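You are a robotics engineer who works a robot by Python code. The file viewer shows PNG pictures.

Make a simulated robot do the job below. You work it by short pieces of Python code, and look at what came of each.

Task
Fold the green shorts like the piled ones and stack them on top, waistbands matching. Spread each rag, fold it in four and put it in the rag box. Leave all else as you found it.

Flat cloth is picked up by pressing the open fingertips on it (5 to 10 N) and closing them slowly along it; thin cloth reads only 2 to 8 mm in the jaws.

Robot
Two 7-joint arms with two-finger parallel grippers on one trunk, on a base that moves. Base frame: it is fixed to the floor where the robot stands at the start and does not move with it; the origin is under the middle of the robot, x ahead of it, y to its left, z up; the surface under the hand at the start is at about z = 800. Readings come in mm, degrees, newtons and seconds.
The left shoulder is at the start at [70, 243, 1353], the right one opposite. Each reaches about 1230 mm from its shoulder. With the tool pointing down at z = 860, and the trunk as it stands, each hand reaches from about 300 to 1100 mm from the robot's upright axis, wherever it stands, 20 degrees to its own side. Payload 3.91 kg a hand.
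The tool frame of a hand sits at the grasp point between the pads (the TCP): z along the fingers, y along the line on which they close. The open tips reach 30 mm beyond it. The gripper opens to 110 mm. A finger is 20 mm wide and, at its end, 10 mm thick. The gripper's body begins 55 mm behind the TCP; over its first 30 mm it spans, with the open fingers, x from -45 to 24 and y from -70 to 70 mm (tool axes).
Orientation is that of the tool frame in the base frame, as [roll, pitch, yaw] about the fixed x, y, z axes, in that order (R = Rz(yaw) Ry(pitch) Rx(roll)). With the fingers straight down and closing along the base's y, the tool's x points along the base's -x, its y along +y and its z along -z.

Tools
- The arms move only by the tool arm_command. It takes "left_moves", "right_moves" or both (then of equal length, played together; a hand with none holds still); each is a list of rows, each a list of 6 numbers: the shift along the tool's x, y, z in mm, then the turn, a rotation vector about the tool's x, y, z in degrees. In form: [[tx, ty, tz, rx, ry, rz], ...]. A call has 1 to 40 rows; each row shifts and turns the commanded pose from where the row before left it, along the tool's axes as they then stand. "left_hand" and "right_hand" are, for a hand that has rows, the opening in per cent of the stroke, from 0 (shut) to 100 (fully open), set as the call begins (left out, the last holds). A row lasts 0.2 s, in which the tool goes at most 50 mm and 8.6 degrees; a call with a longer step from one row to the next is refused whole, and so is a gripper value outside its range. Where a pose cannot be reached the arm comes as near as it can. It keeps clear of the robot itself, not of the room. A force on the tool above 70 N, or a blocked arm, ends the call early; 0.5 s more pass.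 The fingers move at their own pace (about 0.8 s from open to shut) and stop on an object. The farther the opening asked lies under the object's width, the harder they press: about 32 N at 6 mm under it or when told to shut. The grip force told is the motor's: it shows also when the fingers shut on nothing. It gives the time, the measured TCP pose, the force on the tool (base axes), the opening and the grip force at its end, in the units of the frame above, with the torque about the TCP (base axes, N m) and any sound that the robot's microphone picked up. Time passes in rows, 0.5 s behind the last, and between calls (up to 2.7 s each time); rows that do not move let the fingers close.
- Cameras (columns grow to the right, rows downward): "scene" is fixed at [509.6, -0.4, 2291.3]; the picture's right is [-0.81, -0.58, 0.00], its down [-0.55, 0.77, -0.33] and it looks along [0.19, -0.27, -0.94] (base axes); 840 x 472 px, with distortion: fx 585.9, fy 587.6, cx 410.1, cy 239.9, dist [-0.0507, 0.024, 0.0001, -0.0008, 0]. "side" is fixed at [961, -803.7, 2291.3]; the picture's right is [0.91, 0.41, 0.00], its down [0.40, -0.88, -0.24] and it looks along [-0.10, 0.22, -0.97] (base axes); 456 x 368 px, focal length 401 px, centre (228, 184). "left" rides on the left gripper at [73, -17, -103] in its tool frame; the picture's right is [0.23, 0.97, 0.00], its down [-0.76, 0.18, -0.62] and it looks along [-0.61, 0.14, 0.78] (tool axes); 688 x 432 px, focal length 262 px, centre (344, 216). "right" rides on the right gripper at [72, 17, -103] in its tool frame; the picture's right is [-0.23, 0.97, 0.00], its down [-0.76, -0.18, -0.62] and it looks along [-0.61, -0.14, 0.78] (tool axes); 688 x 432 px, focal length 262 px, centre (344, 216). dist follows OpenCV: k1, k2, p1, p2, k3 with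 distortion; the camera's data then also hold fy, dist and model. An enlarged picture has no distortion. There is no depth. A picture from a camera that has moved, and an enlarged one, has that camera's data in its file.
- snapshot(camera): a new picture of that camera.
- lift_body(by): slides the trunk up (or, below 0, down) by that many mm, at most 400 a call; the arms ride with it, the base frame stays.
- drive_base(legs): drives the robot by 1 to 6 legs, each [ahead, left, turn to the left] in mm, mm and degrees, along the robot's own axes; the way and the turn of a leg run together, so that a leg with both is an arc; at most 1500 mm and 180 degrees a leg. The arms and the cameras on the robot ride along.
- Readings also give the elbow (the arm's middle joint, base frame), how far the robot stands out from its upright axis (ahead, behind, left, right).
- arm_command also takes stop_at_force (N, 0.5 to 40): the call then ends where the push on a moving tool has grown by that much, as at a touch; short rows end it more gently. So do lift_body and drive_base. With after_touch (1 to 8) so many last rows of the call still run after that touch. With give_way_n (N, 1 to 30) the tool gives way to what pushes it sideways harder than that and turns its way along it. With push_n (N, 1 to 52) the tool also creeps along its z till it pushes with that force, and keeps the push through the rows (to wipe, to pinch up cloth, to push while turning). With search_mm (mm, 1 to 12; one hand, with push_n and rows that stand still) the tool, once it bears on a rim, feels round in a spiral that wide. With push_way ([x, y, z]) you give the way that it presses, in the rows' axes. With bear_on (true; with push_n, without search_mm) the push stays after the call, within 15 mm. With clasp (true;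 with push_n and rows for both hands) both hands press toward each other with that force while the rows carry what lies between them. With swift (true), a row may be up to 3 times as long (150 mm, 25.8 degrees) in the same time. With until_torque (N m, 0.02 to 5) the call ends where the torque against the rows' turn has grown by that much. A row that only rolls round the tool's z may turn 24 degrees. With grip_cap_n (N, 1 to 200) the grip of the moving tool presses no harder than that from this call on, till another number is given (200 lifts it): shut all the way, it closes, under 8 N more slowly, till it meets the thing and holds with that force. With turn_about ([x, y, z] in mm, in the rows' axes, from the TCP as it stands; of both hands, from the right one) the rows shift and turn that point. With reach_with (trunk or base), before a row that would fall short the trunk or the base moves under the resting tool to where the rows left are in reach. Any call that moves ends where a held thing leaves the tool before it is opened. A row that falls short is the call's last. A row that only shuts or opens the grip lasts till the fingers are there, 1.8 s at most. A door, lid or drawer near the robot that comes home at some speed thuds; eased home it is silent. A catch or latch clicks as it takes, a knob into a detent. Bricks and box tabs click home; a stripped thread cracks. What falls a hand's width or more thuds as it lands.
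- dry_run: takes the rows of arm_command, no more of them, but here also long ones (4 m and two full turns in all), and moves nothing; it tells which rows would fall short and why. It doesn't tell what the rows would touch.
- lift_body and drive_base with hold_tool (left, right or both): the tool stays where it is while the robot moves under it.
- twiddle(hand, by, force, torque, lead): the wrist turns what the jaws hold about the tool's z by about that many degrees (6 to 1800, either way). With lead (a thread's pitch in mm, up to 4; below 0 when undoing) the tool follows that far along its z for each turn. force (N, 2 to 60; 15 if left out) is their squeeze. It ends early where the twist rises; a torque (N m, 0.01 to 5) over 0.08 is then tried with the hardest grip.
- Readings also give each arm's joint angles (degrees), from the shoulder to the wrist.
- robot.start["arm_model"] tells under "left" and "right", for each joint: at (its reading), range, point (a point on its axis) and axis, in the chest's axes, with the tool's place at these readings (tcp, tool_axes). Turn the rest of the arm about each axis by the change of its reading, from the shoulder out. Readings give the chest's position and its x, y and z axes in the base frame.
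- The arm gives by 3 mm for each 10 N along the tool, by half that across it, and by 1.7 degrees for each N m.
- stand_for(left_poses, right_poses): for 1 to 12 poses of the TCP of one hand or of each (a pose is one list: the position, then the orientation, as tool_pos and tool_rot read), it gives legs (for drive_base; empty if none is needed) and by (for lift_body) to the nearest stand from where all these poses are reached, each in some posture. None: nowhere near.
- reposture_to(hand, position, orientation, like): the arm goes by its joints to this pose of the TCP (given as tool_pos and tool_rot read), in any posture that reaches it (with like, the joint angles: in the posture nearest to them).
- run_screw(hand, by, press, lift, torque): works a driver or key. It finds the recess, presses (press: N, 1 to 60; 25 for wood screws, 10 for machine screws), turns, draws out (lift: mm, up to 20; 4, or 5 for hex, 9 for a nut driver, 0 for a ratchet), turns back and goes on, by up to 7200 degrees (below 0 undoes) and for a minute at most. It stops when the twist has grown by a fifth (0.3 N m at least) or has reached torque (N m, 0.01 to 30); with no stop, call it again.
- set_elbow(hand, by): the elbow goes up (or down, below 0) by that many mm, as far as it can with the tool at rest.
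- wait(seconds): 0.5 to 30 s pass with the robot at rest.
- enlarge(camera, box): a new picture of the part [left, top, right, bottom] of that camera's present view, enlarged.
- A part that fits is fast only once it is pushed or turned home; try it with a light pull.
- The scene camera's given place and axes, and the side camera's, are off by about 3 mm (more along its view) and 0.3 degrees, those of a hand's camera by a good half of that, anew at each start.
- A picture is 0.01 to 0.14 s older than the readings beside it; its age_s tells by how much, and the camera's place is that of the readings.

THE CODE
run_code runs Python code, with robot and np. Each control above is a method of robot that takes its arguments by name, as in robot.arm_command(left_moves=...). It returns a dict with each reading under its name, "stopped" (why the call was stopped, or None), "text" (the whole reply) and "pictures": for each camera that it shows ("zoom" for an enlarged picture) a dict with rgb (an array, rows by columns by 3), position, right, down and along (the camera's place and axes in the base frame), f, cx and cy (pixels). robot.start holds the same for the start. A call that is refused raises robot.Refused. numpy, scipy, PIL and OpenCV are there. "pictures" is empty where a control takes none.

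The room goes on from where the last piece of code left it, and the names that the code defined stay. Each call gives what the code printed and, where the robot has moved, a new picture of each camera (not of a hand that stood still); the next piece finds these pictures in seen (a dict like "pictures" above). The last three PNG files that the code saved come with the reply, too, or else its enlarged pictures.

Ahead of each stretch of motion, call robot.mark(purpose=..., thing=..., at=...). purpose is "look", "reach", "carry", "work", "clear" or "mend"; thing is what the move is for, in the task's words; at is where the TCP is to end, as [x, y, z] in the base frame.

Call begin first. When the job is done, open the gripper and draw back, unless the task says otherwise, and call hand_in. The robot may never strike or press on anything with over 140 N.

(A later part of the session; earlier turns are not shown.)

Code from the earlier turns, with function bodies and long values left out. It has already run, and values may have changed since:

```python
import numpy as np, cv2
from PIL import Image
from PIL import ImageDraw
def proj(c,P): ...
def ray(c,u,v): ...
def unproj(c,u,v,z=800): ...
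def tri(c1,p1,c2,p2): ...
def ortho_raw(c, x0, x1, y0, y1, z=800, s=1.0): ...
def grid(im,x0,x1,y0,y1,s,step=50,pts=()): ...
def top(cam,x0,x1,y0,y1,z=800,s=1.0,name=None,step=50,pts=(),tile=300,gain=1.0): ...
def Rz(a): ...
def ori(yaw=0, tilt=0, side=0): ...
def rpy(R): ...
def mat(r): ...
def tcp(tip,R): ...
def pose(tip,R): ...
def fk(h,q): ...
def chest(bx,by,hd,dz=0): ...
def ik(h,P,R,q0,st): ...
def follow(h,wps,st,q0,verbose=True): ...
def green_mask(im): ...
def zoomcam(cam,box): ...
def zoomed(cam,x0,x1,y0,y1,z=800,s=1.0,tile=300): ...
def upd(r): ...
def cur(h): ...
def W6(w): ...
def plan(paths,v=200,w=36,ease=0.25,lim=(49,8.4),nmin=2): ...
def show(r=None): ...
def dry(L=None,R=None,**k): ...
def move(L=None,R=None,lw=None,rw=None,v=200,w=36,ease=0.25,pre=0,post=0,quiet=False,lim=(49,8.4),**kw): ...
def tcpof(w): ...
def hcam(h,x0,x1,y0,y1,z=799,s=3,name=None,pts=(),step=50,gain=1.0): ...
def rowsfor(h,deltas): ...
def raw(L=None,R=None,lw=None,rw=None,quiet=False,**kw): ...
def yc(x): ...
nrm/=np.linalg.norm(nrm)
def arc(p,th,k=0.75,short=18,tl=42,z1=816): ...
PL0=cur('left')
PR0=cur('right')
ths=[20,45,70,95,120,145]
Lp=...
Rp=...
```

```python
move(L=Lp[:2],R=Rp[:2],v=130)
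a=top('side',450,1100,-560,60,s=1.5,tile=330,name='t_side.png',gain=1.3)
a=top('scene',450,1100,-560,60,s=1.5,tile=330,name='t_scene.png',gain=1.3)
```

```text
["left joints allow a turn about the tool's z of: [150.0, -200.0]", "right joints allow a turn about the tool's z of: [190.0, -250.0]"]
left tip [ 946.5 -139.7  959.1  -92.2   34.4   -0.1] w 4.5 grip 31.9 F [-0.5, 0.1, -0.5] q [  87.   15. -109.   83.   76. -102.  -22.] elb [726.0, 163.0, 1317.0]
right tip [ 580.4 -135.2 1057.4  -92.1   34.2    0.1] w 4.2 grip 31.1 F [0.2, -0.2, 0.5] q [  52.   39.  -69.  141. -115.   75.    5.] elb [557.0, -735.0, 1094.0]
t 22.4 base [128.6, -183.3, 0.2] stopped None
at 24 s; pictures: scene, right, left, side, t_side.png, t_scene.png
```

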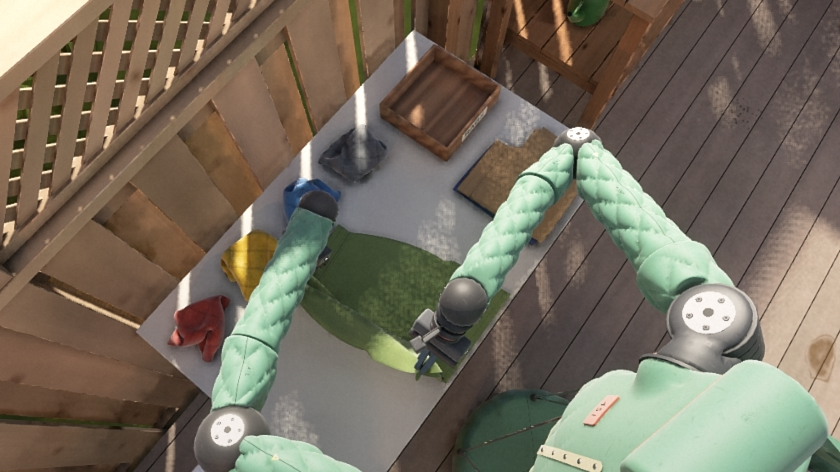

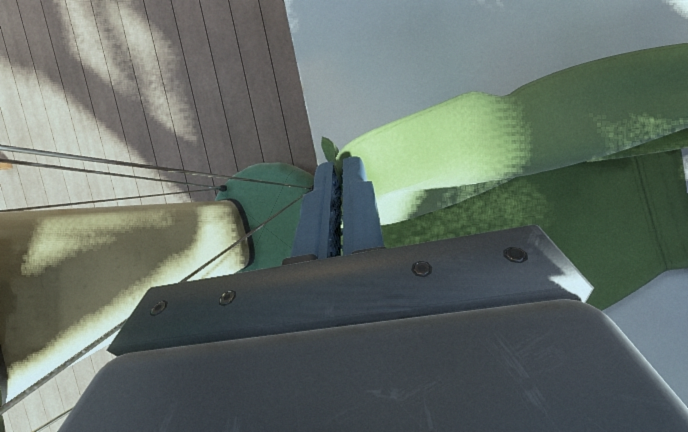

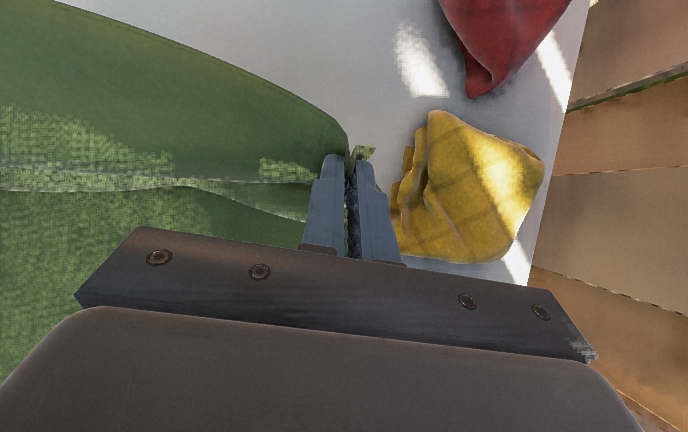

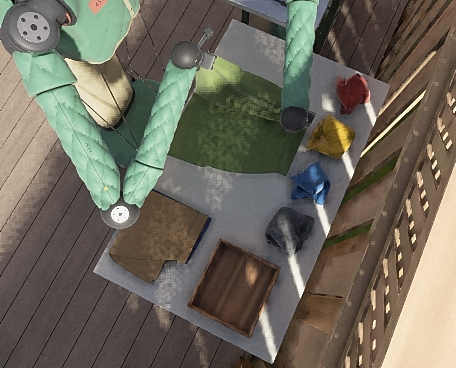

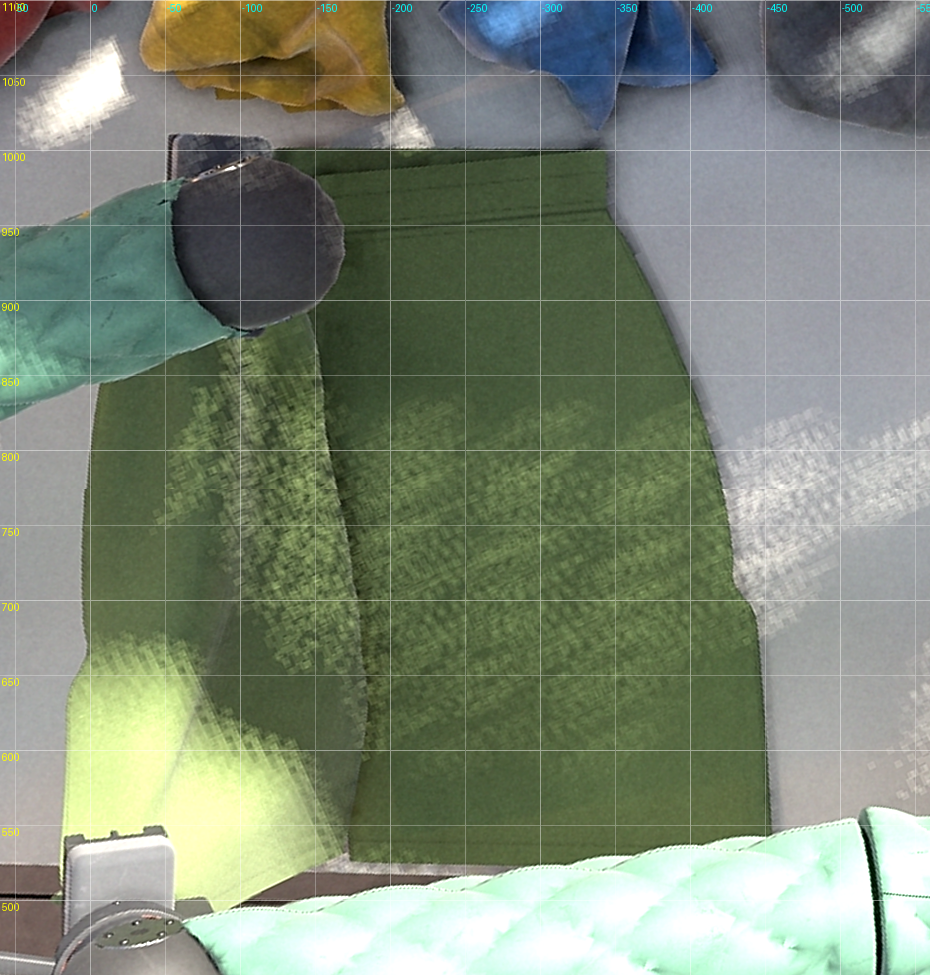

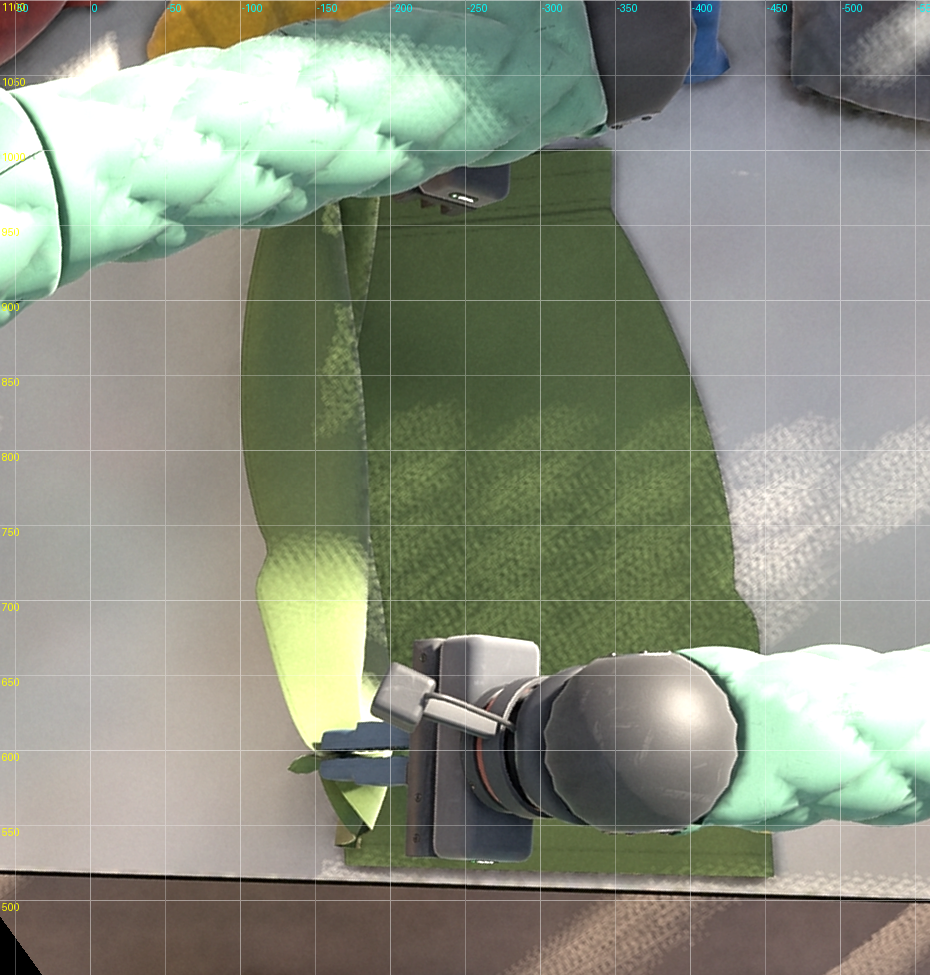

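```python
robot.mark(purpose='work',thing='green shorts',at=tcpof(Lp[-1]))
move(L=Lp[2:],R=Rp[2:],v=120)
a=top('side',450,1100,-560,60,s=1.5,tile=330,name='t_side.png',gain=1.3)
a=top('scene',450,1100,-560,60,s=1.5,tile=330,name='t_scene.png',gain=1.3)
```

```text
["left joints allow a turn about the tool's z of: [140.0, -200.0]", "right joints allow a turn about the tool's z of: [220.0, -120.0]"]
left tip [ 942.1 -298.6  824.6  -92.    41.9   -0.1] w 4.8 grip 31.5 F [-1.1, 0.7, 0.7] q [  76.   -8. -114.   55.   73. -102.  -24.] elb [707.1, -46.0, 1212.0]
right tip [ 572.9 -396.   827.2  -91.7   41.6   -0.2] w 4.2 grip 30.7 F [0.7, 0.9, 2.2] q [  31.   72.  -74.  128. -100.   36.  -46.] elb [310.0, -928.0, 1187.0]
t 27.1 base [128.6, -183.3, 0.2] stopped None
at 28 s; pictures: scene, right, left, side, t_side.png, t_scene.png
```

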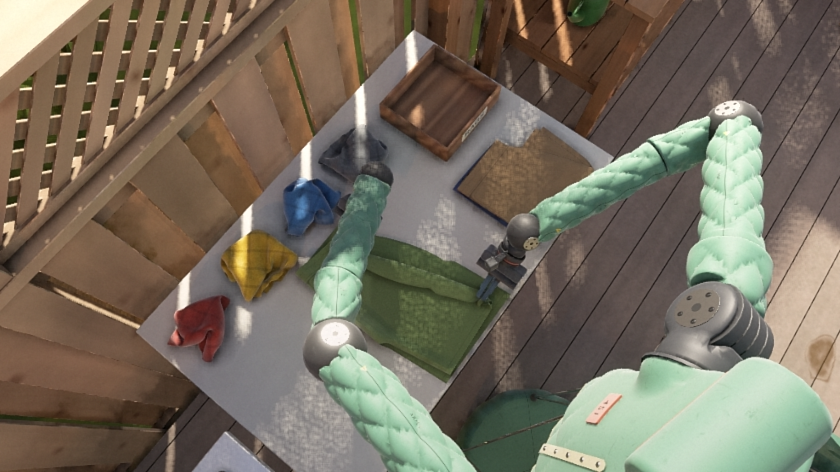

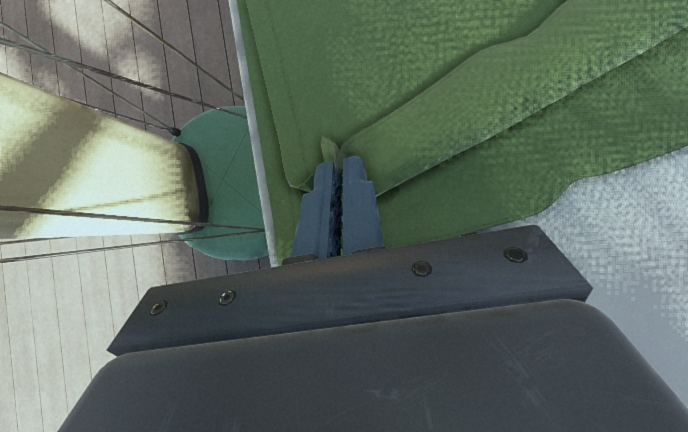

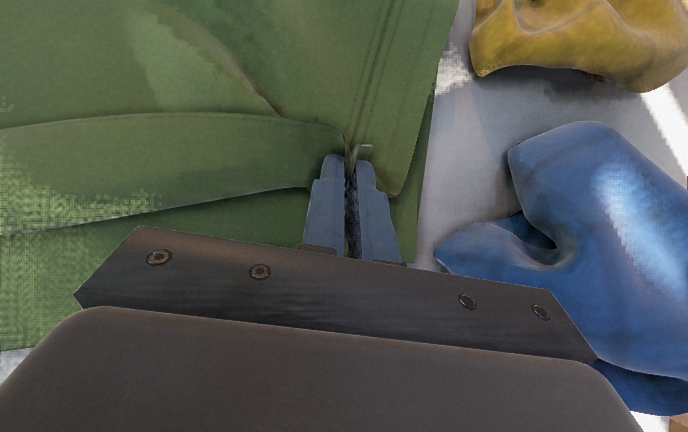

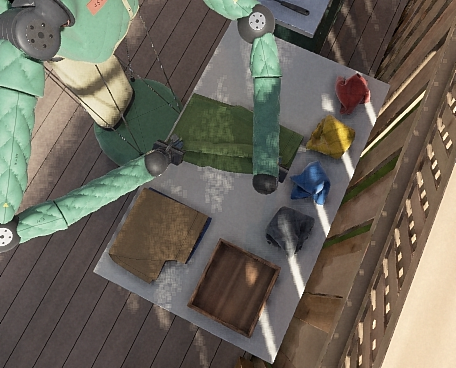

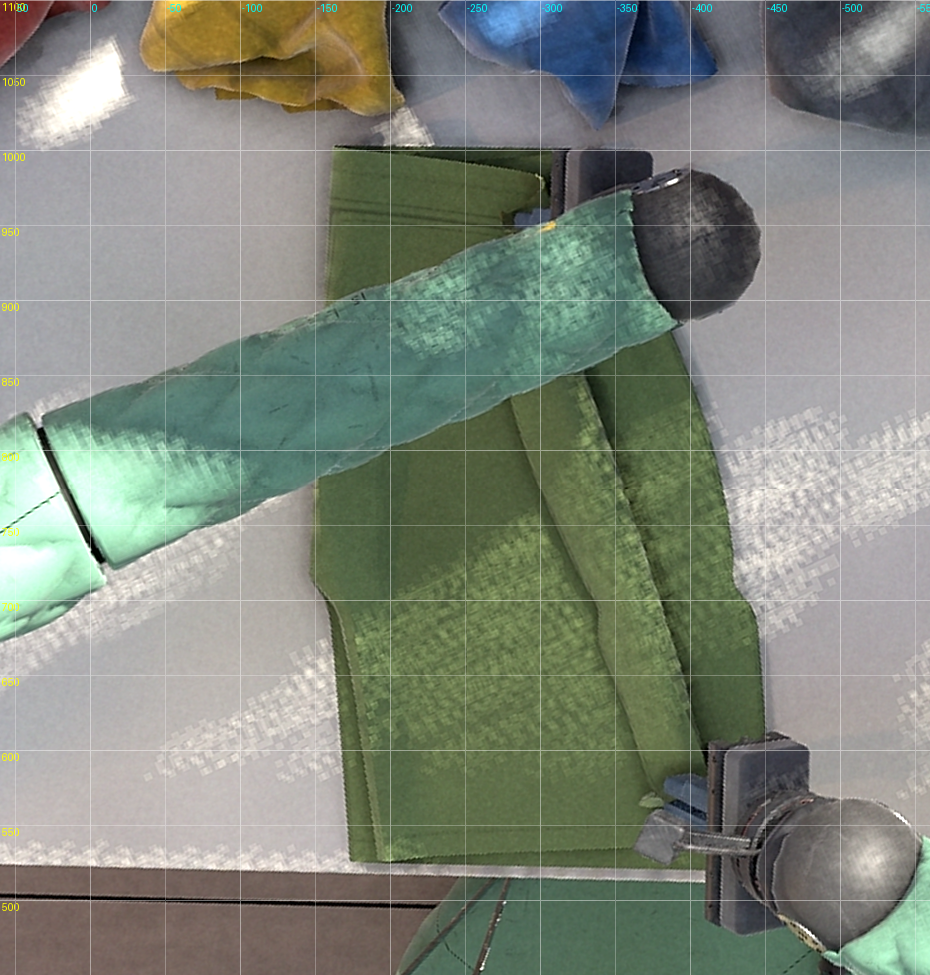

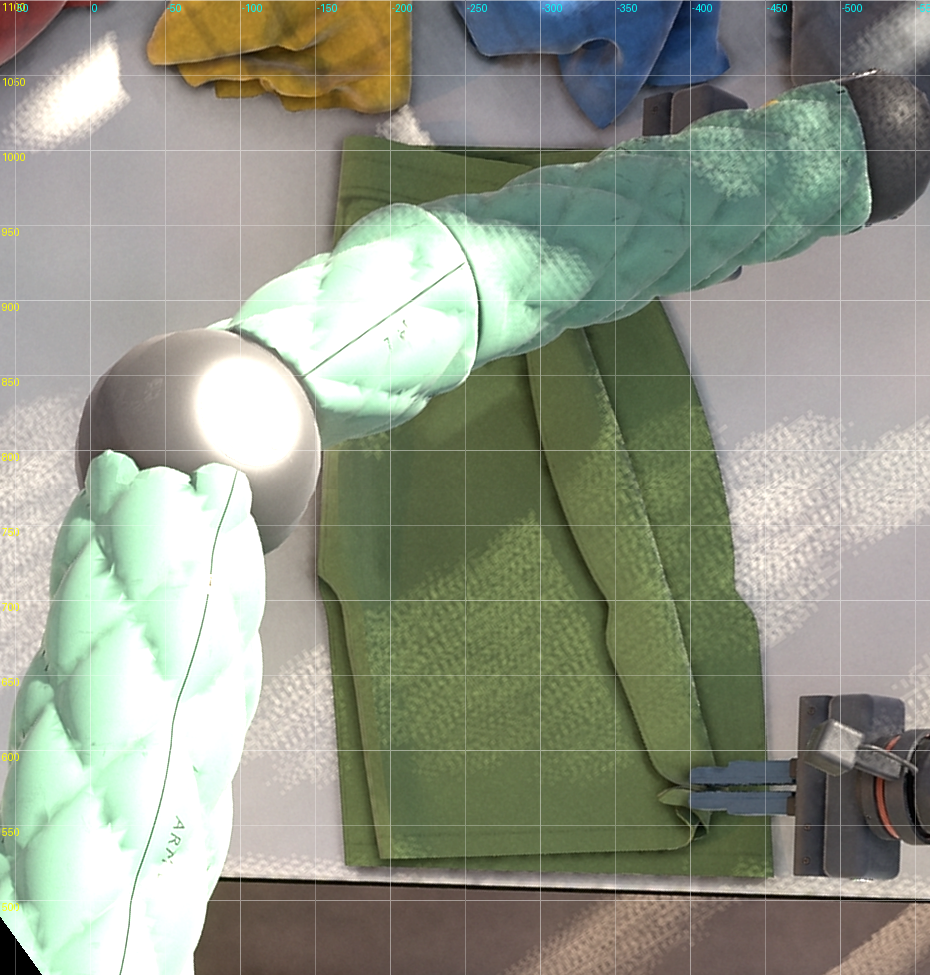

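```python
move(L=[[941,-303,822,-92,50]],R=[[570,-400,826,-92,58]],v=100,w=25,quiet=True)
robot.mark(purpose='clear',thing='green shorts',at=tcpof([935,-345,870,-92,30]))
move(L=[[942,-325,828,-92,50],[935,-345,870,-92,30]],R=[[568,-425,830,-92,56],[590,-455,880,-92,30]],lw=45,rw=45,pre=2,v=100)
a=top('side',450,1100,-560,60,s=1.5,tile=330,name='t_side.png',gain=1.3)
a=top('scene',450,1100,-560,60,s=1.5,tile=330,name='t_scene.png',gain=1.3)
```

```text
["left joints allow a turn about the tool's z of: [140.0, -200.0]", "right joints allow a turn about the tool's z of: [320.0, -90.0]"]
["left joints allow a turn about the tool's z of: [150.0, -200.0]", "right joints allow a turn about the tool's z of: [210.0, -130.0]"]
left tip [ 934.7 -344.9  868.8  -92.4   30.1   -0.1] w 44.8 grip 0.1 F [-0.2, -0.1, 0.0] q [  79.   -5. -108.   62.   76.  -98.  -22.] elb [718.0, -25.0, 1238.0]
right tip [ 589.3 -455.8  879.5  -91.9   30.    -0. ] w 45.4 grip 0.0 F [-0.5, 0.3, 1.1] q [  37.   77.  -71.  132. -102.   49.  -40.] elb [298.0, -944.0, 1237.0]
t 36.9 base [128.6, -183.4, 0.1] stopped None
at 37 s; pictures: scene, right, left, side, t_side.png, t_scene.png
```

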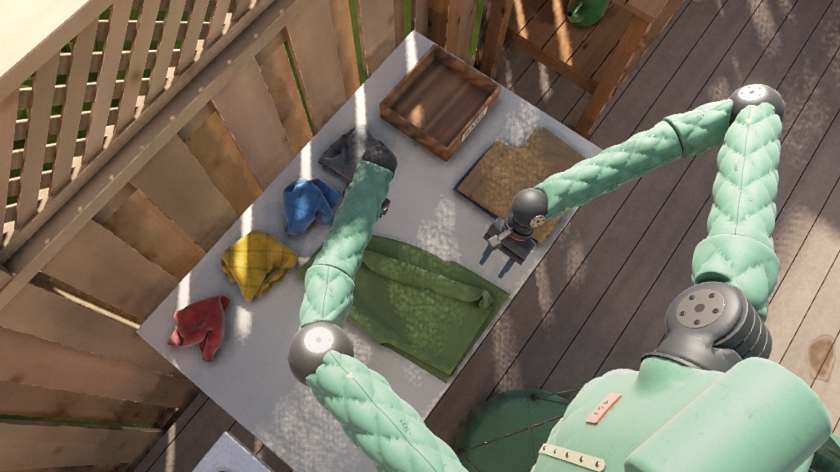

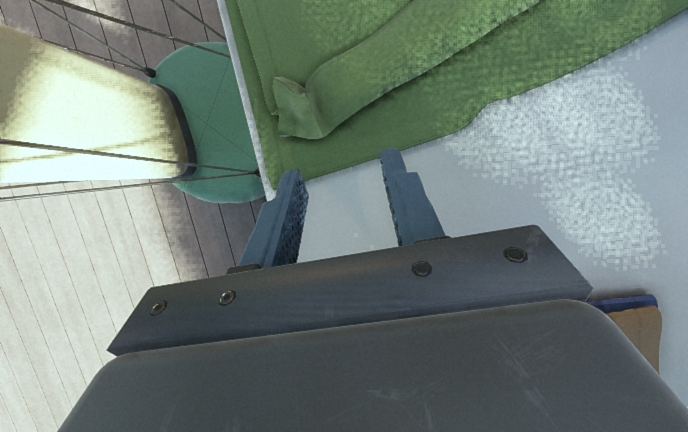

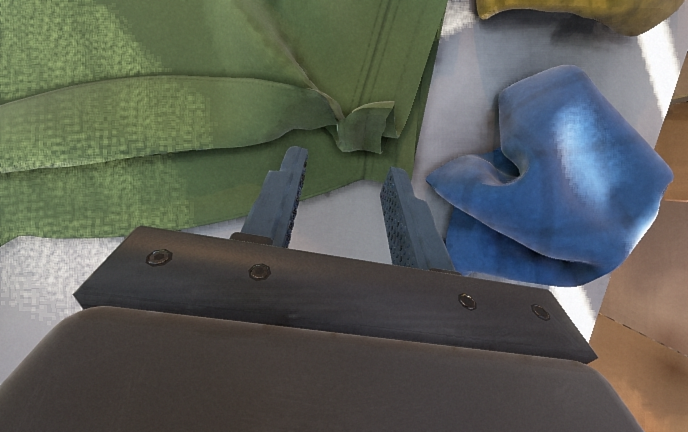

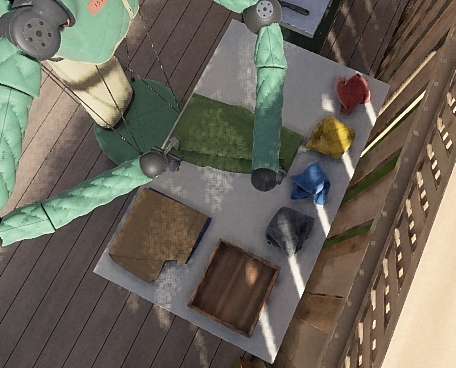

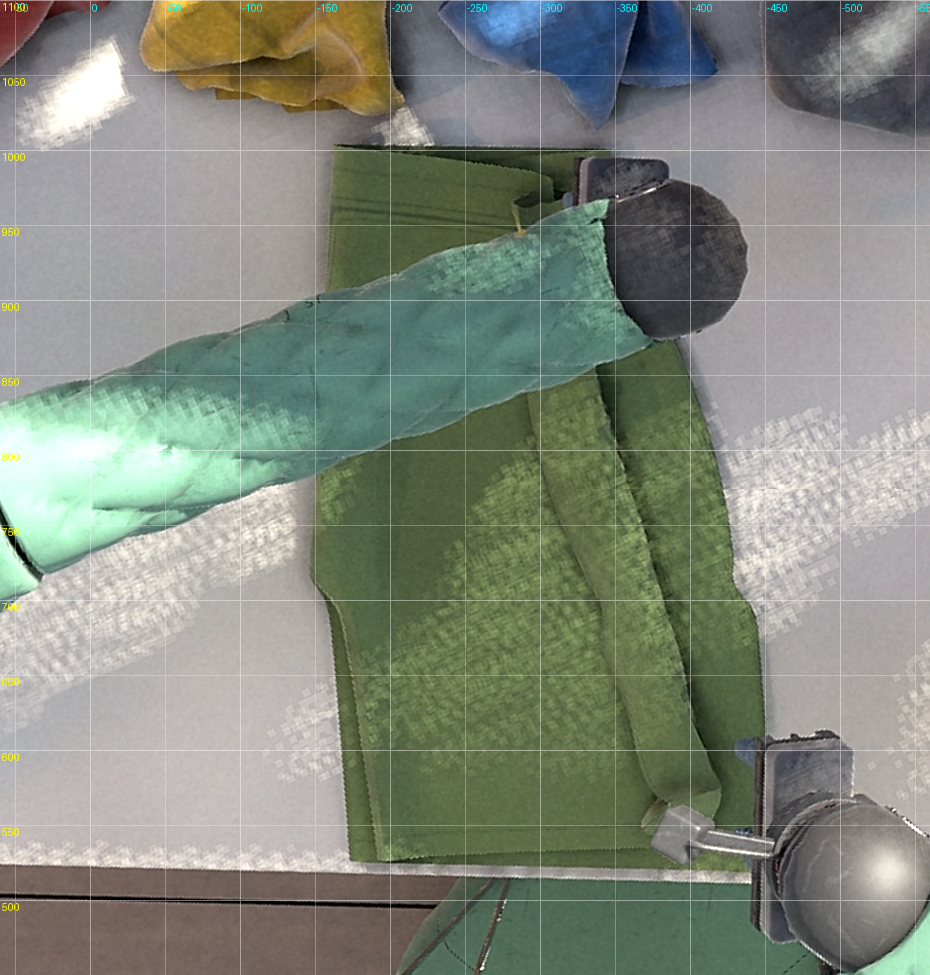

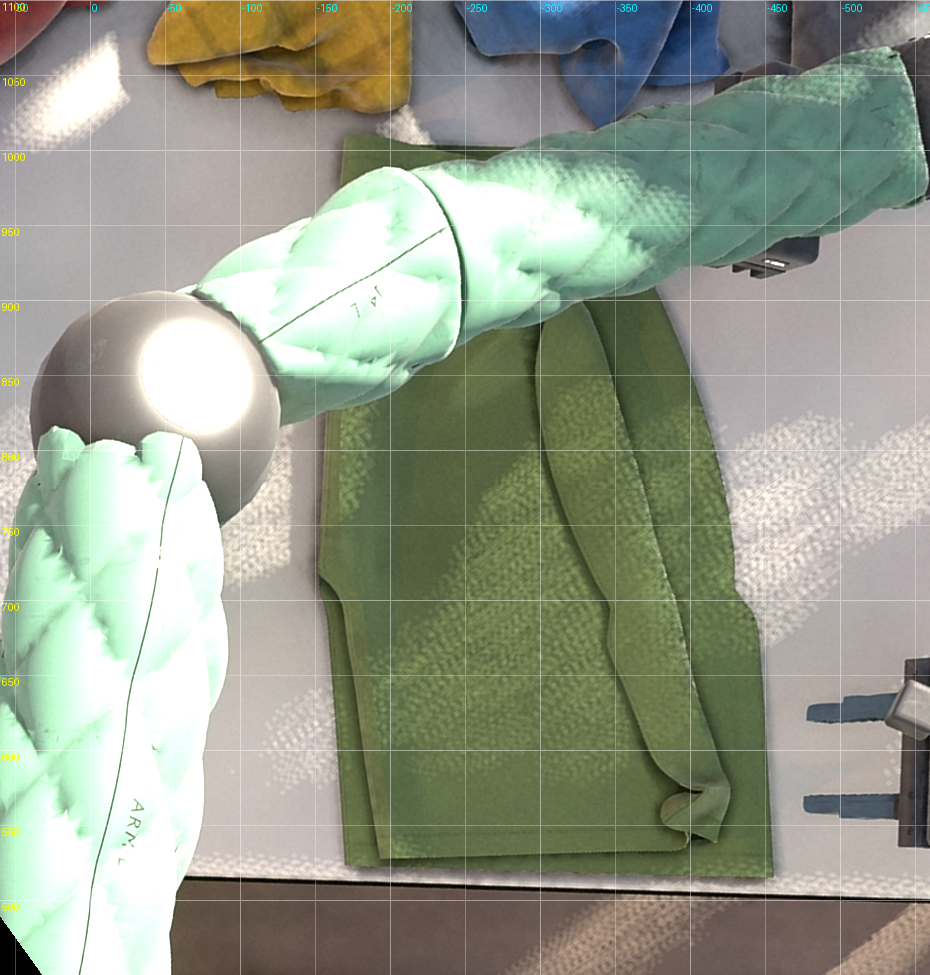

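```python
cl=hcam('left',760,1040,-440,-160,z=808,s=3.5,gain=1.5,step=20); cr=hcam('right',490,770,-480,-200,z=808,s=3.5,gain=1.3,step=20)
a=zoomcam('left',[280,60,440,170]); b=zoomcam('right',[230,50,390,160])
Image.fromarray(np.clip(np.hstack([a['rgb'],b['rgb']])*1.5,0,255).astype('u1')).save('z.png')
```

```text
at 37 s; pictures: h_left.png, h_right.png, z.png
```

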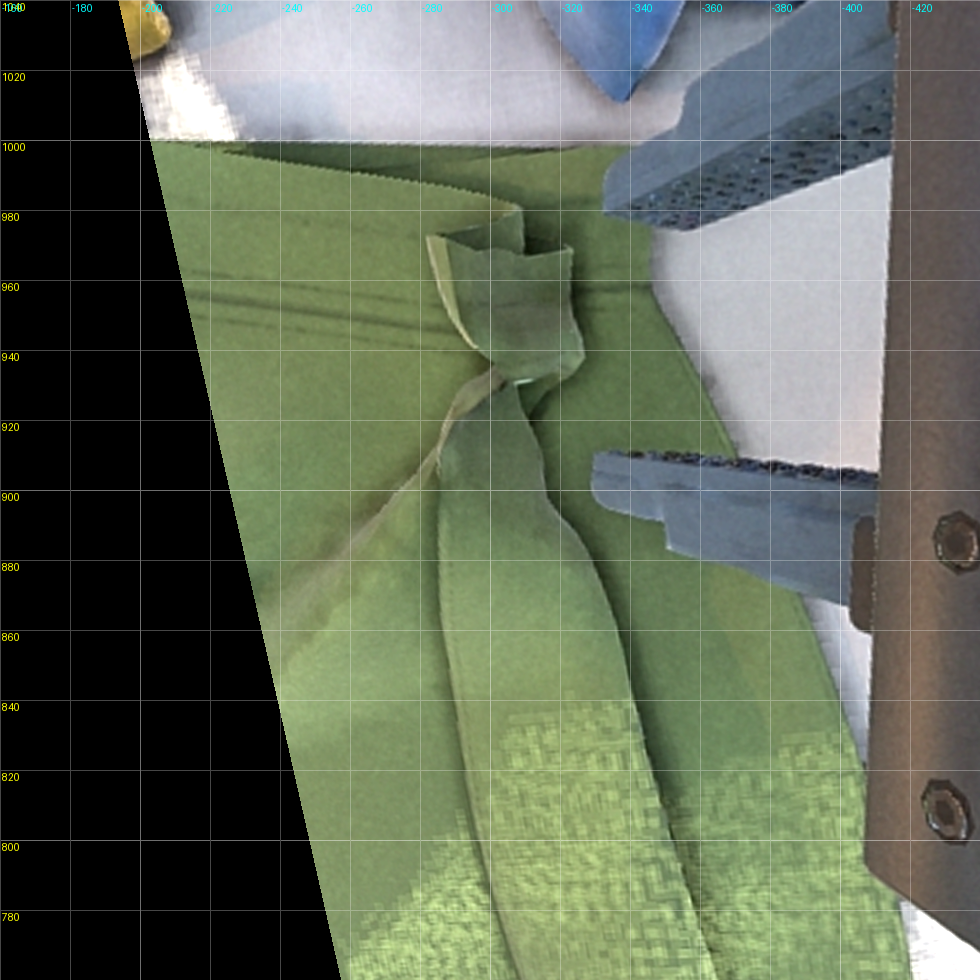

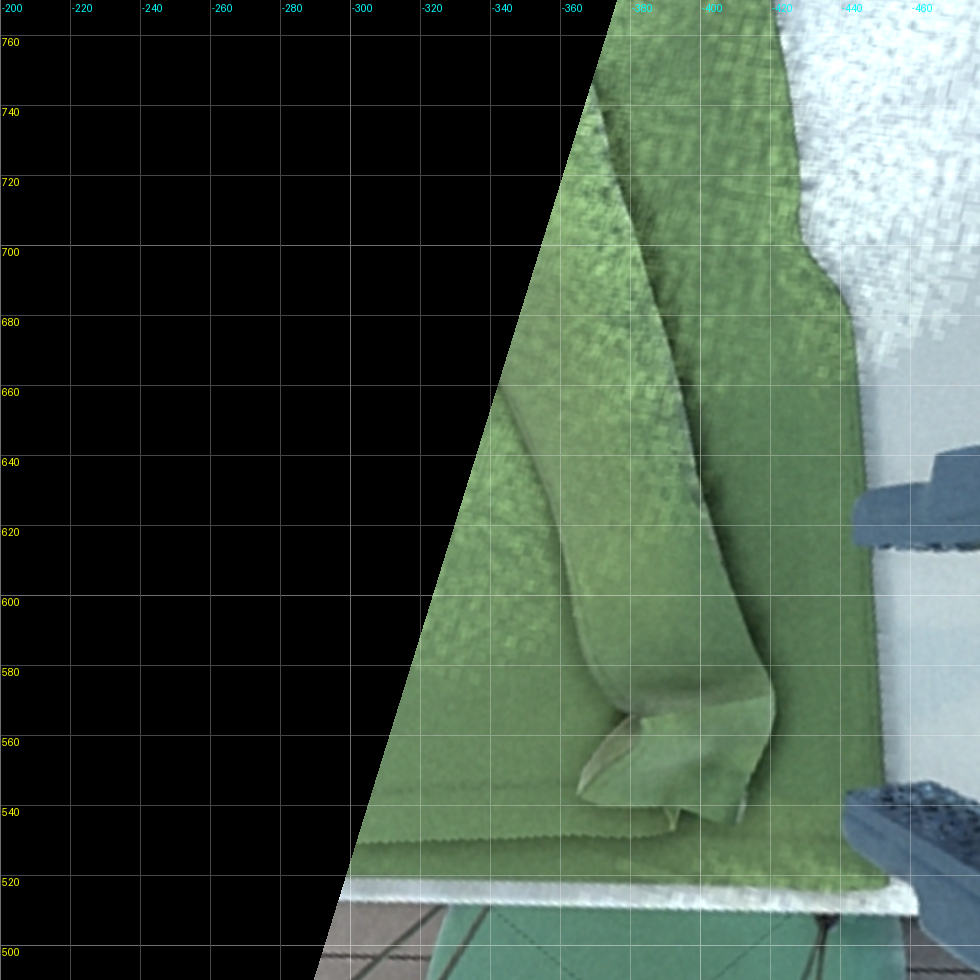

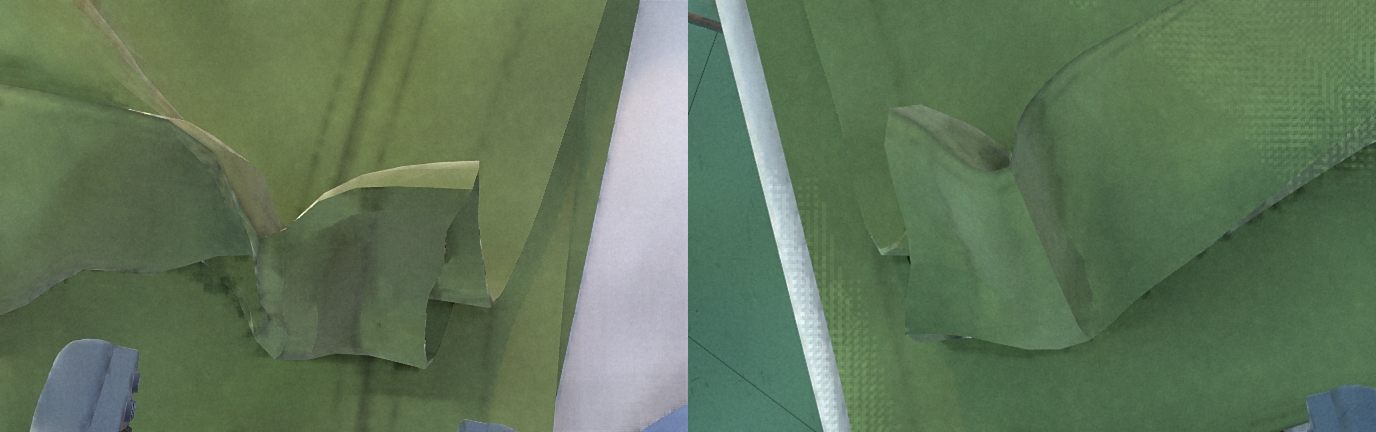

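```python
import matplotlib; matplotlib.use('Agg'); import matplotlib.pyplot as plt
Ia=zoomed('scene',600,840,-460,-130,800,4,tile=170).astype(float).sum(2); Ib=zoomed('side',600,840,-460,-130,800,4,tile=170).astype(float).sum(2)
fig,ax=plt.subplots(3,1,figsize=(14,10))
ys=-130-np.arange(Ia.shape[1])/4
for a,x in zip(ax,(640,740,800)):
    i=int((840-x)*4); a.plot(ys,Ia[i-5:i+6].mean(0),label='scene'); a.plot(ys,Ib[i-5:i+6].mean(0),label='side'); a.set_title(str(x)); a.invert_xaxis(); a.set_xticks(range(-460,-130,10)); a.grid(); a.legend()
plt.tight_layout(); plt.savefig('pl.png')
```

```text
Traceback (most recent call last):
  File "code21", line 2, in <module>
    import matplotlib; matplotlib.use('Agg'); import matplotlib.pyplot as plt
    ^^^^^^^^^^^^^^^^^
ModuleNotFoundError: No module named 'matplotlib'
at 37 s; pictures: none, as the robot has not moved
```

```python
Ia=zoomed('scene',600,840,-460,-130,800,4,tile=170); Ib=zoomed('side',600,840,-460,-130,800,4,tile=170)
strips=[]
for x in (620,660,740,800):
    i=int((840-x)*4)
    for I in (Ia,Ib): strips.append(np.clip(I[i-40:i+40]*1.6,0,255).astype('u1'))
    strips.append(np.zeros((10,Ia.shape[1],3),'u1'))
im=Image.fromarray(np.vstack(strips)); d=ImageDraw.Draw(im)
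for y in range(-460,-130,10):
    q=(-130-y)*4
    for k in range(4): d.line([(q,k*170+160),(q,k*170+170)],fill='white')
    if y%20==0: d.text((q+2,160),str(y),fill='yellow')
im.save('pl.png')
ys=-130-np.arange(Ia.shape[1])/4
from scipy.ndimage import gaussian_filter1d as g1
from scipy.signal import find_peaks
for x in (620,660,740,800):
    i=int((840-x)*4)
    for nm,I in (('scene',Ia),('side',Ib)):
        p=np.log(I[i-4:i+5].astype(float).sum(2).mean(0)+1); gr=g1(p,3,order=1)
        pk,_=find_peaks(np.abs(gr),height=0.008); print(x,nm,[(float(ys[k]),round(float(gr[k])*100,1)) for k in pk])
```

```text
5, 0.9), (-281.0, -0.9), (-289.75, 1.2), (-295.5, -1.4), (-304.0, 0.8), (-305.5, -1.8), (-309.25, 1.6), (-311.75, -1.2), (-314.0, 0.9), (-318.75, -0.9), (-320.5, 0.8), (-322.25, -1.4), (-324.0, 1.6), (-325.75, -1.6), (-327.75, 1.9), (-329.5, -1.8), (-331.0, 1.1), (-342.25, 0.9), (-343.75, -1.1), (-351.25, 1.3), (-355.5, -1.3), (-359.0, -2.5), (-361.5, -3.4), (-364.75, 6.9), (-390.75, -0.9), (-392.75, 0.9), (-398.5, -0.9), (-400.5, 1.0), (-402.5, -1.2), (-410.5, -5.2), (-413.0, 1.3), (-415.25, 1.4), (-445.75, -0.8), (-450.0, 7.1)]
620 side [(-139.25, -0.9), (-143.5, 0.9), (-146.5, -1.1), (-149.5, 1.1), (-152.5, -1.5), (-155.25, 1.8), (-158.25, -1.1), (-162.0, -1.5), (-166.0, -8.6), (-168.5, 1.6), (-171.25, -2.0), (-176.0, -2.0), (-178.25, 6.6), (-184.5, -0.9), (-187.0, -0.9), (-196.25, 1.2), (-199.0, -2.2), (-201.25, 1.8), (-203.5, -1.0), (-209.0, 1.2), (-219.75, 1.2), (-222.75, -1.1), (-226.25, -1.1), (-230.0, -1.3), (-232.5, 2.7), (-235.5, -2.2), (-238.25, 2.6), (-241.75, -1.5), (-255.5, 0.9), (-260.5, -1.8), (-267.25, 1.1), (-271.25, -1.1), (-286.75, 1.6), (-292.5, -1.4), (-294.75, 0.9), (-299.25, -1.1), (-301.25, 1.4), (-303.75, -2.0), (-306.25, 0.9), (-316.5, 1.7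), (-319.25, -2.5), (-321.75, 2.0), (-324.25, -1.3), (-329.0, 1.0), (-331.0, -0.9), (-344.25, -1.1), (-346.5, 1.6), (-348.5, -1.3), (-351.75, 1.1), (-354.5, -3.7), (-357.5, -1.5), (-359.5, 5.7), (-374.25, -0.9), (-393.25, -1.1), (-403.75, -13.2), (-406.25, 3.5), (-409.5, 2.7), (-413.0, 1.7), (-450.25, 4.5), (-453.0, 2.6), (-456.0, 1.1)]
660 scene [(-160.0, -7.6), (-168.75, -1.5), (-170.75, -1.3), (-173.25, 5.7), (-177.5, -1.2), (-185.5, 0.8), (-187.0, -1.0), (-188.75, 1.0), (-191.25, -1.9), (-194.0, 1.6), (-195.75, -1.2), (-199.25, 1.0), (-209.25, 1.0), (-212.0, 1.0), (-220.25, -2.3), (-222.25, 1.7), (-227.75, -1.5), (-229.5, 1.2), (-231.75, -0.8), (-236.5, 1.8), (-238.25, -2.7), (-240.0, 2.1), (-241.75, -2.0), (-243.75, 3.3), (-245.5, -2.4), (-247.5, 1.6), (-249.5, -1.0), (-264.5, -1.7), (-267.25, 2.0), (-269.25, -1.9), (-270.75, 1.9), (-272.25, -1.2), (-275.0, 1.6), (-276.75, -1.5), (-279.75, 1.7), (-281.25, -1.3), (-283.5, -1.3), (-287.0, 1.5), (-289.75, 1.4), (-292.25, -1.5), (-296.25, 1.2), (-298.75, -1.6), (-300.5, 0.9), (-302.5, -0.8), (-304.25, 2.3), (-306.0, -2.0), (-309.75, -0.9), (-314.75, 1.2), (-317.0, -1.0), (-319.75, 0.8), (-323.75, -1.0), (-326.0, 1.1), (-327.25, -1.5), (-329.0, 2.3), (-330.5, -1.6), (-332.75, 2.0), (-334.5, -1.9), (-336.5, 1.0), (-341.5, -1.6), (-344.5, -3.0), (-348.25, 3.1), (-351.75, 0.9), (-378.5, 1.2), (-380.0, -0.8), (-388.5, 1.1), (-395.25, 2.2), (-399.0, -5.9), (-402.25, 1.0), (-405.5, 0.8), (-417.25, 0.8), (-443.75, -1.0), (-447.25, 7.0), (-451.0, 1.4)]
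660 side [(-162.5, -8.8), (-168.0, -1.6), (-169.75, -1.3), (-171.75, 7.1), (-173.5, -1.8), (-182.5, -1.4), (-185.0, 1.6), (-187.5, -1.7), (-197.5, 2.1), (-199.75, -1.4), (-203.25, 1.0), (-206.5, -1.6), (-208.75, 1.5), (-212.5, 1.8), (-215.25, -2.0), (-217.5, 2.5), (-220.0, -1.2), (-228.25, -1.2), (-232.0, 1.8), (-234.25, -1.9), (-237.5, 2.9), (-240.5, -2.8), (-243.0, 2.2), (-245.75, -1.3), (-251.25, -0.9), (-261.0, 2.3), (-264.0, -3.1), (-266.5, 2.4), (-268.5, -2.4), (-271.25, 1.2), (-273.75, 1.0), (-275.75, -1.7), (-277.75, 1.4), (-279.25, -1.1), (-281.25, 0.9), (-283.5, -1.3), (-294.0, 1.3), (-298.5, -1.9), (-301.5, 1.3), (-304.25, -1.7), (-306.75, 1.4), (-310.25, -2.1), (-315.0, 1.9), (-318.75, -1.7), (-321.5, 1.9), (-324.25, -2.5), (-326.5, 2.9), (-329.25, -1.8), (-332.75, 1.7), (-335.5, -1.8), (-339.0, -1.0), (-341.5, -3.0), (-344.0, 3.2), (-352.75, 0.9), (-355.25, -0.8), (-357.25, 1.4), (-359.25, -0.9), (-361.75, 0.9), (-363.75, -0.8), (-365.25, -0.8), (-373.25, 1.4), (-376.0, -0.8), (-379.0, -1.1), (-381.0, 1.9), (-383.25, -0.8), (-385.25, -1.3), (-387.75, 1.7), (-390.75, -3.5), (-394.25, -7.8), (-398.25, 3.3), (-403.25, 1.4), (-447.0, 5.1), (-449.75, 2.0), (-451.75, 1.7)]
740 scene [(-132.75, -2.0), (-151.25, -2.2), (-154.0, 1.7), (-156.0, -0.9), (-245.75, 2.0), (-247.75, -1.7), (-249.75, 1.5), (-251.5, -1.5), (-253.0, 3.0), (-255.0, -2.7), (-257.0, 2.7), (-258.75, -1.9), (-260.5, 3.0), (-262.75, -1.9), (-264.5, 1.6), (-268.25, -0.8), (-270.75, 1.0), (-276.25, 1.4), (-279.0, -1.8), (-285.25, 1.1), (-286.75, -1.3), (-288.0, 0.9), (-291.25, -0.8), (-292.5, 0.9), (-293.75, -0.9), (-301.25, 1.1), (-305.75, 1.0), (-307.25, -1.1), (-309.0, 0.8), (-311.0, -1.9), (-312.75, 1.2), (-314.75, -2.5), (-316.75, 2.3), (-318.75, -5.3), (-321.5, -2.3), (-324.25, 5.1), (-358.0, 0.9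), (-361.0, -1.0), (-362.75, 1.2), (-366.5, 0.8), (-370.25, 1.5), (-375.5, 0.8), (-377.75, -5.7), (-380.75, 1.1), (-383.0, 0.8), (-385.75, 0.9), (-387.5, -1.2), (-390.75, 0.9), (-403.0, -1.3), (-404.5, 1.3), (-406.5, -1.4), (-408.5, 1.1), (-410.5, -0.8), (-412.5, 2.1), (-414.25, -1.4), (-420.0, 1.8), (-421.75, -1.3), (-423.25, 1.2), (-425.0, -1.5), (-428.25, 6.7), (-430.75, 1.9), (-435.0, 1.0), (-436.5, -0.9), (-440.0, 1.3), (-447.0, 1.2), (-448.75, -0.8), (-454.25, 0.9), (-457.75, -1.0)]
740 side [(-135.5, -2.4), (-144.25, -1.6), (-148.0, -1.8), (-150.5, -1.0), (-152.75, -1.1), (-243.0, 2.0), (-245.5, -1.2), (-249.0, 3.2), (-251.75, -3.0), (-254.5, 3.6), (-257.5, -2.1), (-260.5, 2.3), (-262.75, -1.5), (-264.25, 1.9), (-266.5, -3.8), (-268.5, 2.0), (-274.0, -1.5), (-276.5, 3.3), (-279.75, -1.5), (-282.5, 1.3), (-284.25, -1.8), (-286.25, 1.3), (-288.25, -1.6), (-290.75, -1.0), (-292.75, 2.5), (-294.75, -1.0), (-296.5, 1.1), (-299.0, -0.9), (-306.5, -1.5), (-310.0, 0.9), (-312.75, -3.7), (-316.5, -3.4), (-318.75, 3.9), (-321.0, 0.9), (-328.25, 0.9), (-336.0, 1.1), (-340.75, -0.9), (-344.75, -1.3), (-347.0, 1.5), (-350.75, 1.3), (-353.0, -1.0), (-360.25, 2.0), (-362.25, -1.8), (-364.25, 3.4), (-366.5, -2.8), (-368.25, 2.2), (-371.0, -15.8), (-373.0, 4.3), (-376.25, 2.9), (-382.25, 1.5), (-385.0, -1.0), (-388.5, -1.7), (-390.5, 2.4), (-393.0, -1.3), (-396.0, 1.0), (-399.5, -1.4), (-402.0, 1.1), (-405.0, -1.3), (-407.0, 1.2), (-410.0, -1.2), (-412.5, 1.7), (-423.75, -1.3), (-427.75, 5.2), (-431.0, 2.3), (-439.5, 1.0), (-441.5, -1.0), (-443.5, 0.9), (-445.25, -1.4), (-447.5, 2.1), (-449.5, -1.8), (-454.0, 1.7), (-456.5, -1.2), (-458.5, 0.9)]
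800 scene [(-130.5, 0.8), (-132.25, -1.5), (-134.75, -1.2), (-153.25, -2.0), (-156.0, 2.8), (-159.5, -1.0), (-166.5, 1.0), (-169.5, -1.0), (-173.25, -0.8), (-174.75, 1.1), (-176.75, -1.5), (-178.5, 1.0), (-180.75, 0.9), (-182.75, -1.5), (-187.25, 0.8), (-189.5, -1.3), (-289.5, 1.6), (-298.25, -4.2), (-301.5, -1.7), (-303.75, 6.7), (-307.75, 2.2), (-320.75, -0.9), (-326.0, 1.2), (-327.75, -1.2), (-332.5, -1.6), (-335.0, 1.2), (-337.0, -1.0), (-342.0, 1.4), (-343.75, -1.5), (-346.25, 1.2), (-348.0, -2.9), (-350.0, 2.3), (-352.25, -1.3), (-355.75, -1.4), (-359.75, -1.7), (-361.25, -1.9), (-363.5, 1.5), (-366.5, 2.6), (-369.0, -0.8), (-372.75, -0.8), (-374.5, 1.2), (-381.0, -1.0), (-382.75, 1.0), (-384.5, -0.9), (-395.0, 1.4), (-398.0, 1.3), (-399.75, -0.9), (-402.5, 1.0), (-408.0, -1.1), (-409.75, 1.1), (-412.0, -2.1), (-417.0, 5.6), (-419.75, 1.8), (-422.75, 1.1), (-430.0, 1.1), (-434.75, 0.9), (-438.0, -0.8), (-440.25, 1.0), (-450.0, -1.0), (-458.5, 1.5)]
800 side [(-131.25, -1.4), (-137.0, -1.4), (-141.75, -0.9), (-185.0, -1.9), (-188.0, -2.1), (-199.75, -1.1), (-213.0, 1.2), (-221.5, -0.8), (-285.5, 1.7), (-287.75, -1.0), (-293.75, -2.6), (-295.5, -2.2), (-297.75, 4.9), (-300.25, 1.2), (-302.0, -0.8), (-304.0, 0.9), (-308.25, 1.1), (-312.25, 1.3), (-317.25, 0.8), (-319.5, -1.9), (-324.25, 1.0), (-326.75, -2.1), (-329.25, 1.7), (-335.75, -1.9), (-340.25, 2.7), (-342.75, -2.9), (-345.5, 2.4), (-347.75, -2.1), (-350.25, 1.8), (-352.5, -15.0), (-354.75, 6.6), (-361.0, 1.8), (-366.75, 0.9), (-376.0, -1.6), (-378.0, 1.2), (-380.75, -1.4), (-383.75, 2.0), (-386.0, -1.4), (-395.75, 1.4), (-399.5, -1.4), (-402.0, 1.5), (-404.5, -2.0), (-407.5, 1.9), (-410.25, -1.4), (-414.25, -4.6), (-418.75, 5.0), (-423.5, 0.8), (-428.5, 1.0), (-434.25, 0.9), (-440.75, -1.1), (-444.5, -1.1), (-446.5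, 1.1), (-450.0, 1.2)]
at 37 s; pictures: pl.png
```

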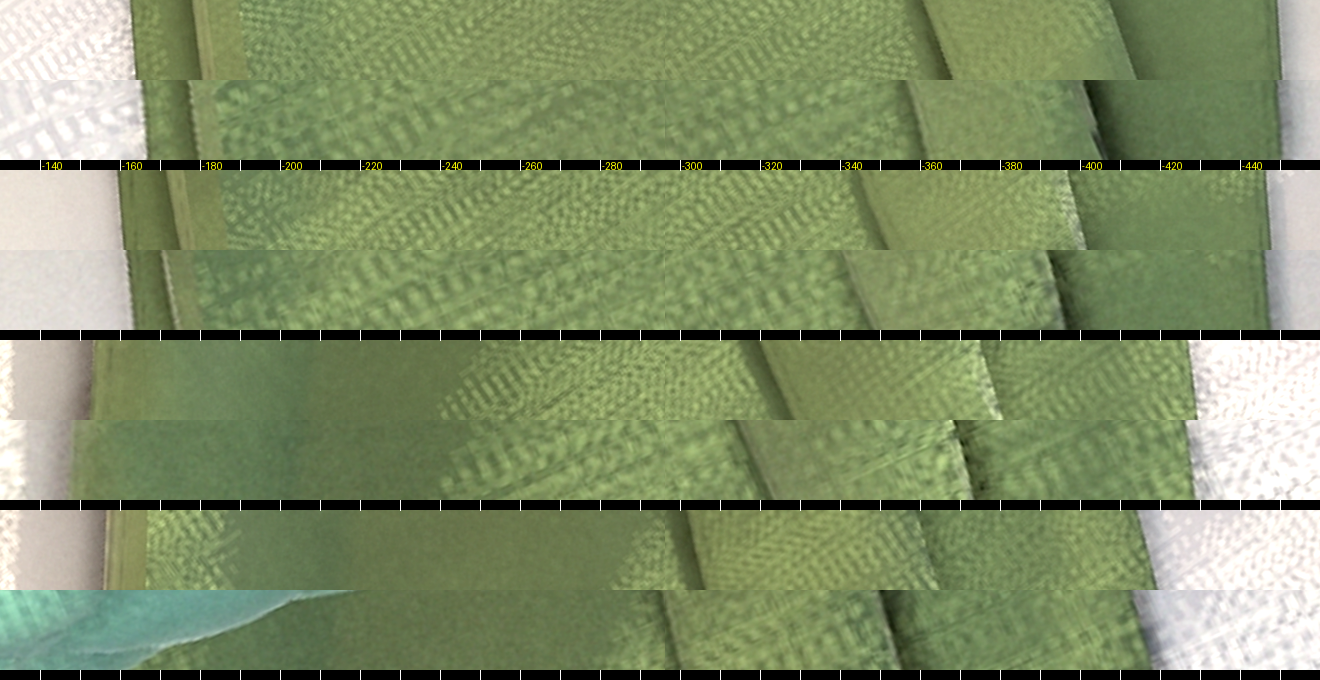

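```python
def move_(*a,**k): return move(*a,**k)
robot.mark(purpose='mend',thing='green shorts',at=tcpof([932,-415,812,-92,18]))
Lp=[[905,-275,862,-92,20],[897,-250,825,-92,18],[898,-262,812.5,-92,18],[915,-320,812.5,-92,18],[928,-375,811.5,-92,18],[932,-415,812,-92,18],[925,-425,850,-92,18]]
Rp=[[610,-350,865,-92,20],[614,-315,825,-92,18],[613,-327,812.5,-92,18],[604,-385,812.5,-92,18],[594,-445,811.5,-92,18],[590,-485,812,-92,18],[600,-490,850,-92,18]]
dry(L=Lp,R=Rp,v=80)
```

```text
24 every row is in reach
at 37 s; pictures: scene, side
```

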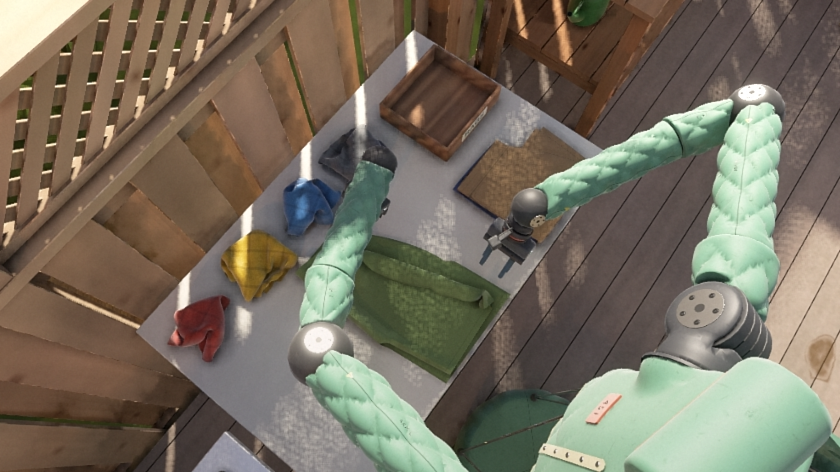

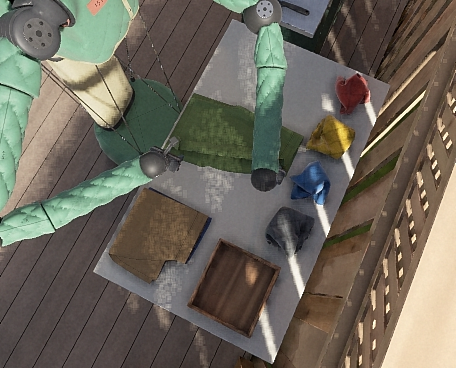

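```python
move(L=Lp[:3],R=Rp[:3],lw=110,rw=110,v=110,quiet=True)
show()
move(L=Lp[3:4],R=Rp[3:4],v=60)
a=top('scene',450,1100,-560,60,s=1.5,tile=330,name='t_scene.png',gain=1.3)
```

```text
["left joints allow a turn about the tool's z of: [150.0, -220.0]", "right joints allow a turn about the tool's z of: [240.0, -190.0]"]
left tip [ 897.6 -261.5  812.9  -91.9   18.     0.1] w 109.4 grip 0.1 F [-0.2, -0.2, 0.5] q [  76.    9. -106.   78.   73.  -86.  -18.] elb [716.0, 108.0, 1211.0]
right tip [ 613.  -326.1  813.   -92.    17.9    0.1] w 109.4 grip 0.0 F [-0.5, -0.1, 0.5] q [  39.   56.  -76.  128. -124.   68.  -18.] elb [416.0, -849.0, 1098.1]
t 39.2 base [128.7, -183.3, 0.2] stopped None
["left joints allow a turn about the tool's z of: [150.0, -200.0]", "right joints allow a turn about the tool's z of: [240.0, -160.0]"]
left tip [ 915.  -320.4  812.4  -91.9   18.     0.2] w 109.4 grip 0.0 F [-0.2, 0.3, 0.3] q [  75.    2. -106.   70.   74.  -87.  -20.] elb [716.0, 45.0, 1205.0]
right tip [ 604.6 -384.2  812.2  -92.    18.     0.1] w 109.4 grip 0.1 F [-0.1, -0.2, 0.9] q [  38.   62.  -75.  129. -122.   64.  -23.] elb [377.0, -887.0, 1135.0]
t 40.8 base [128.6, -183.3, 0.2] stopped None
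at 41 s; pictures: scene, right, left, side, t_scene.png
```

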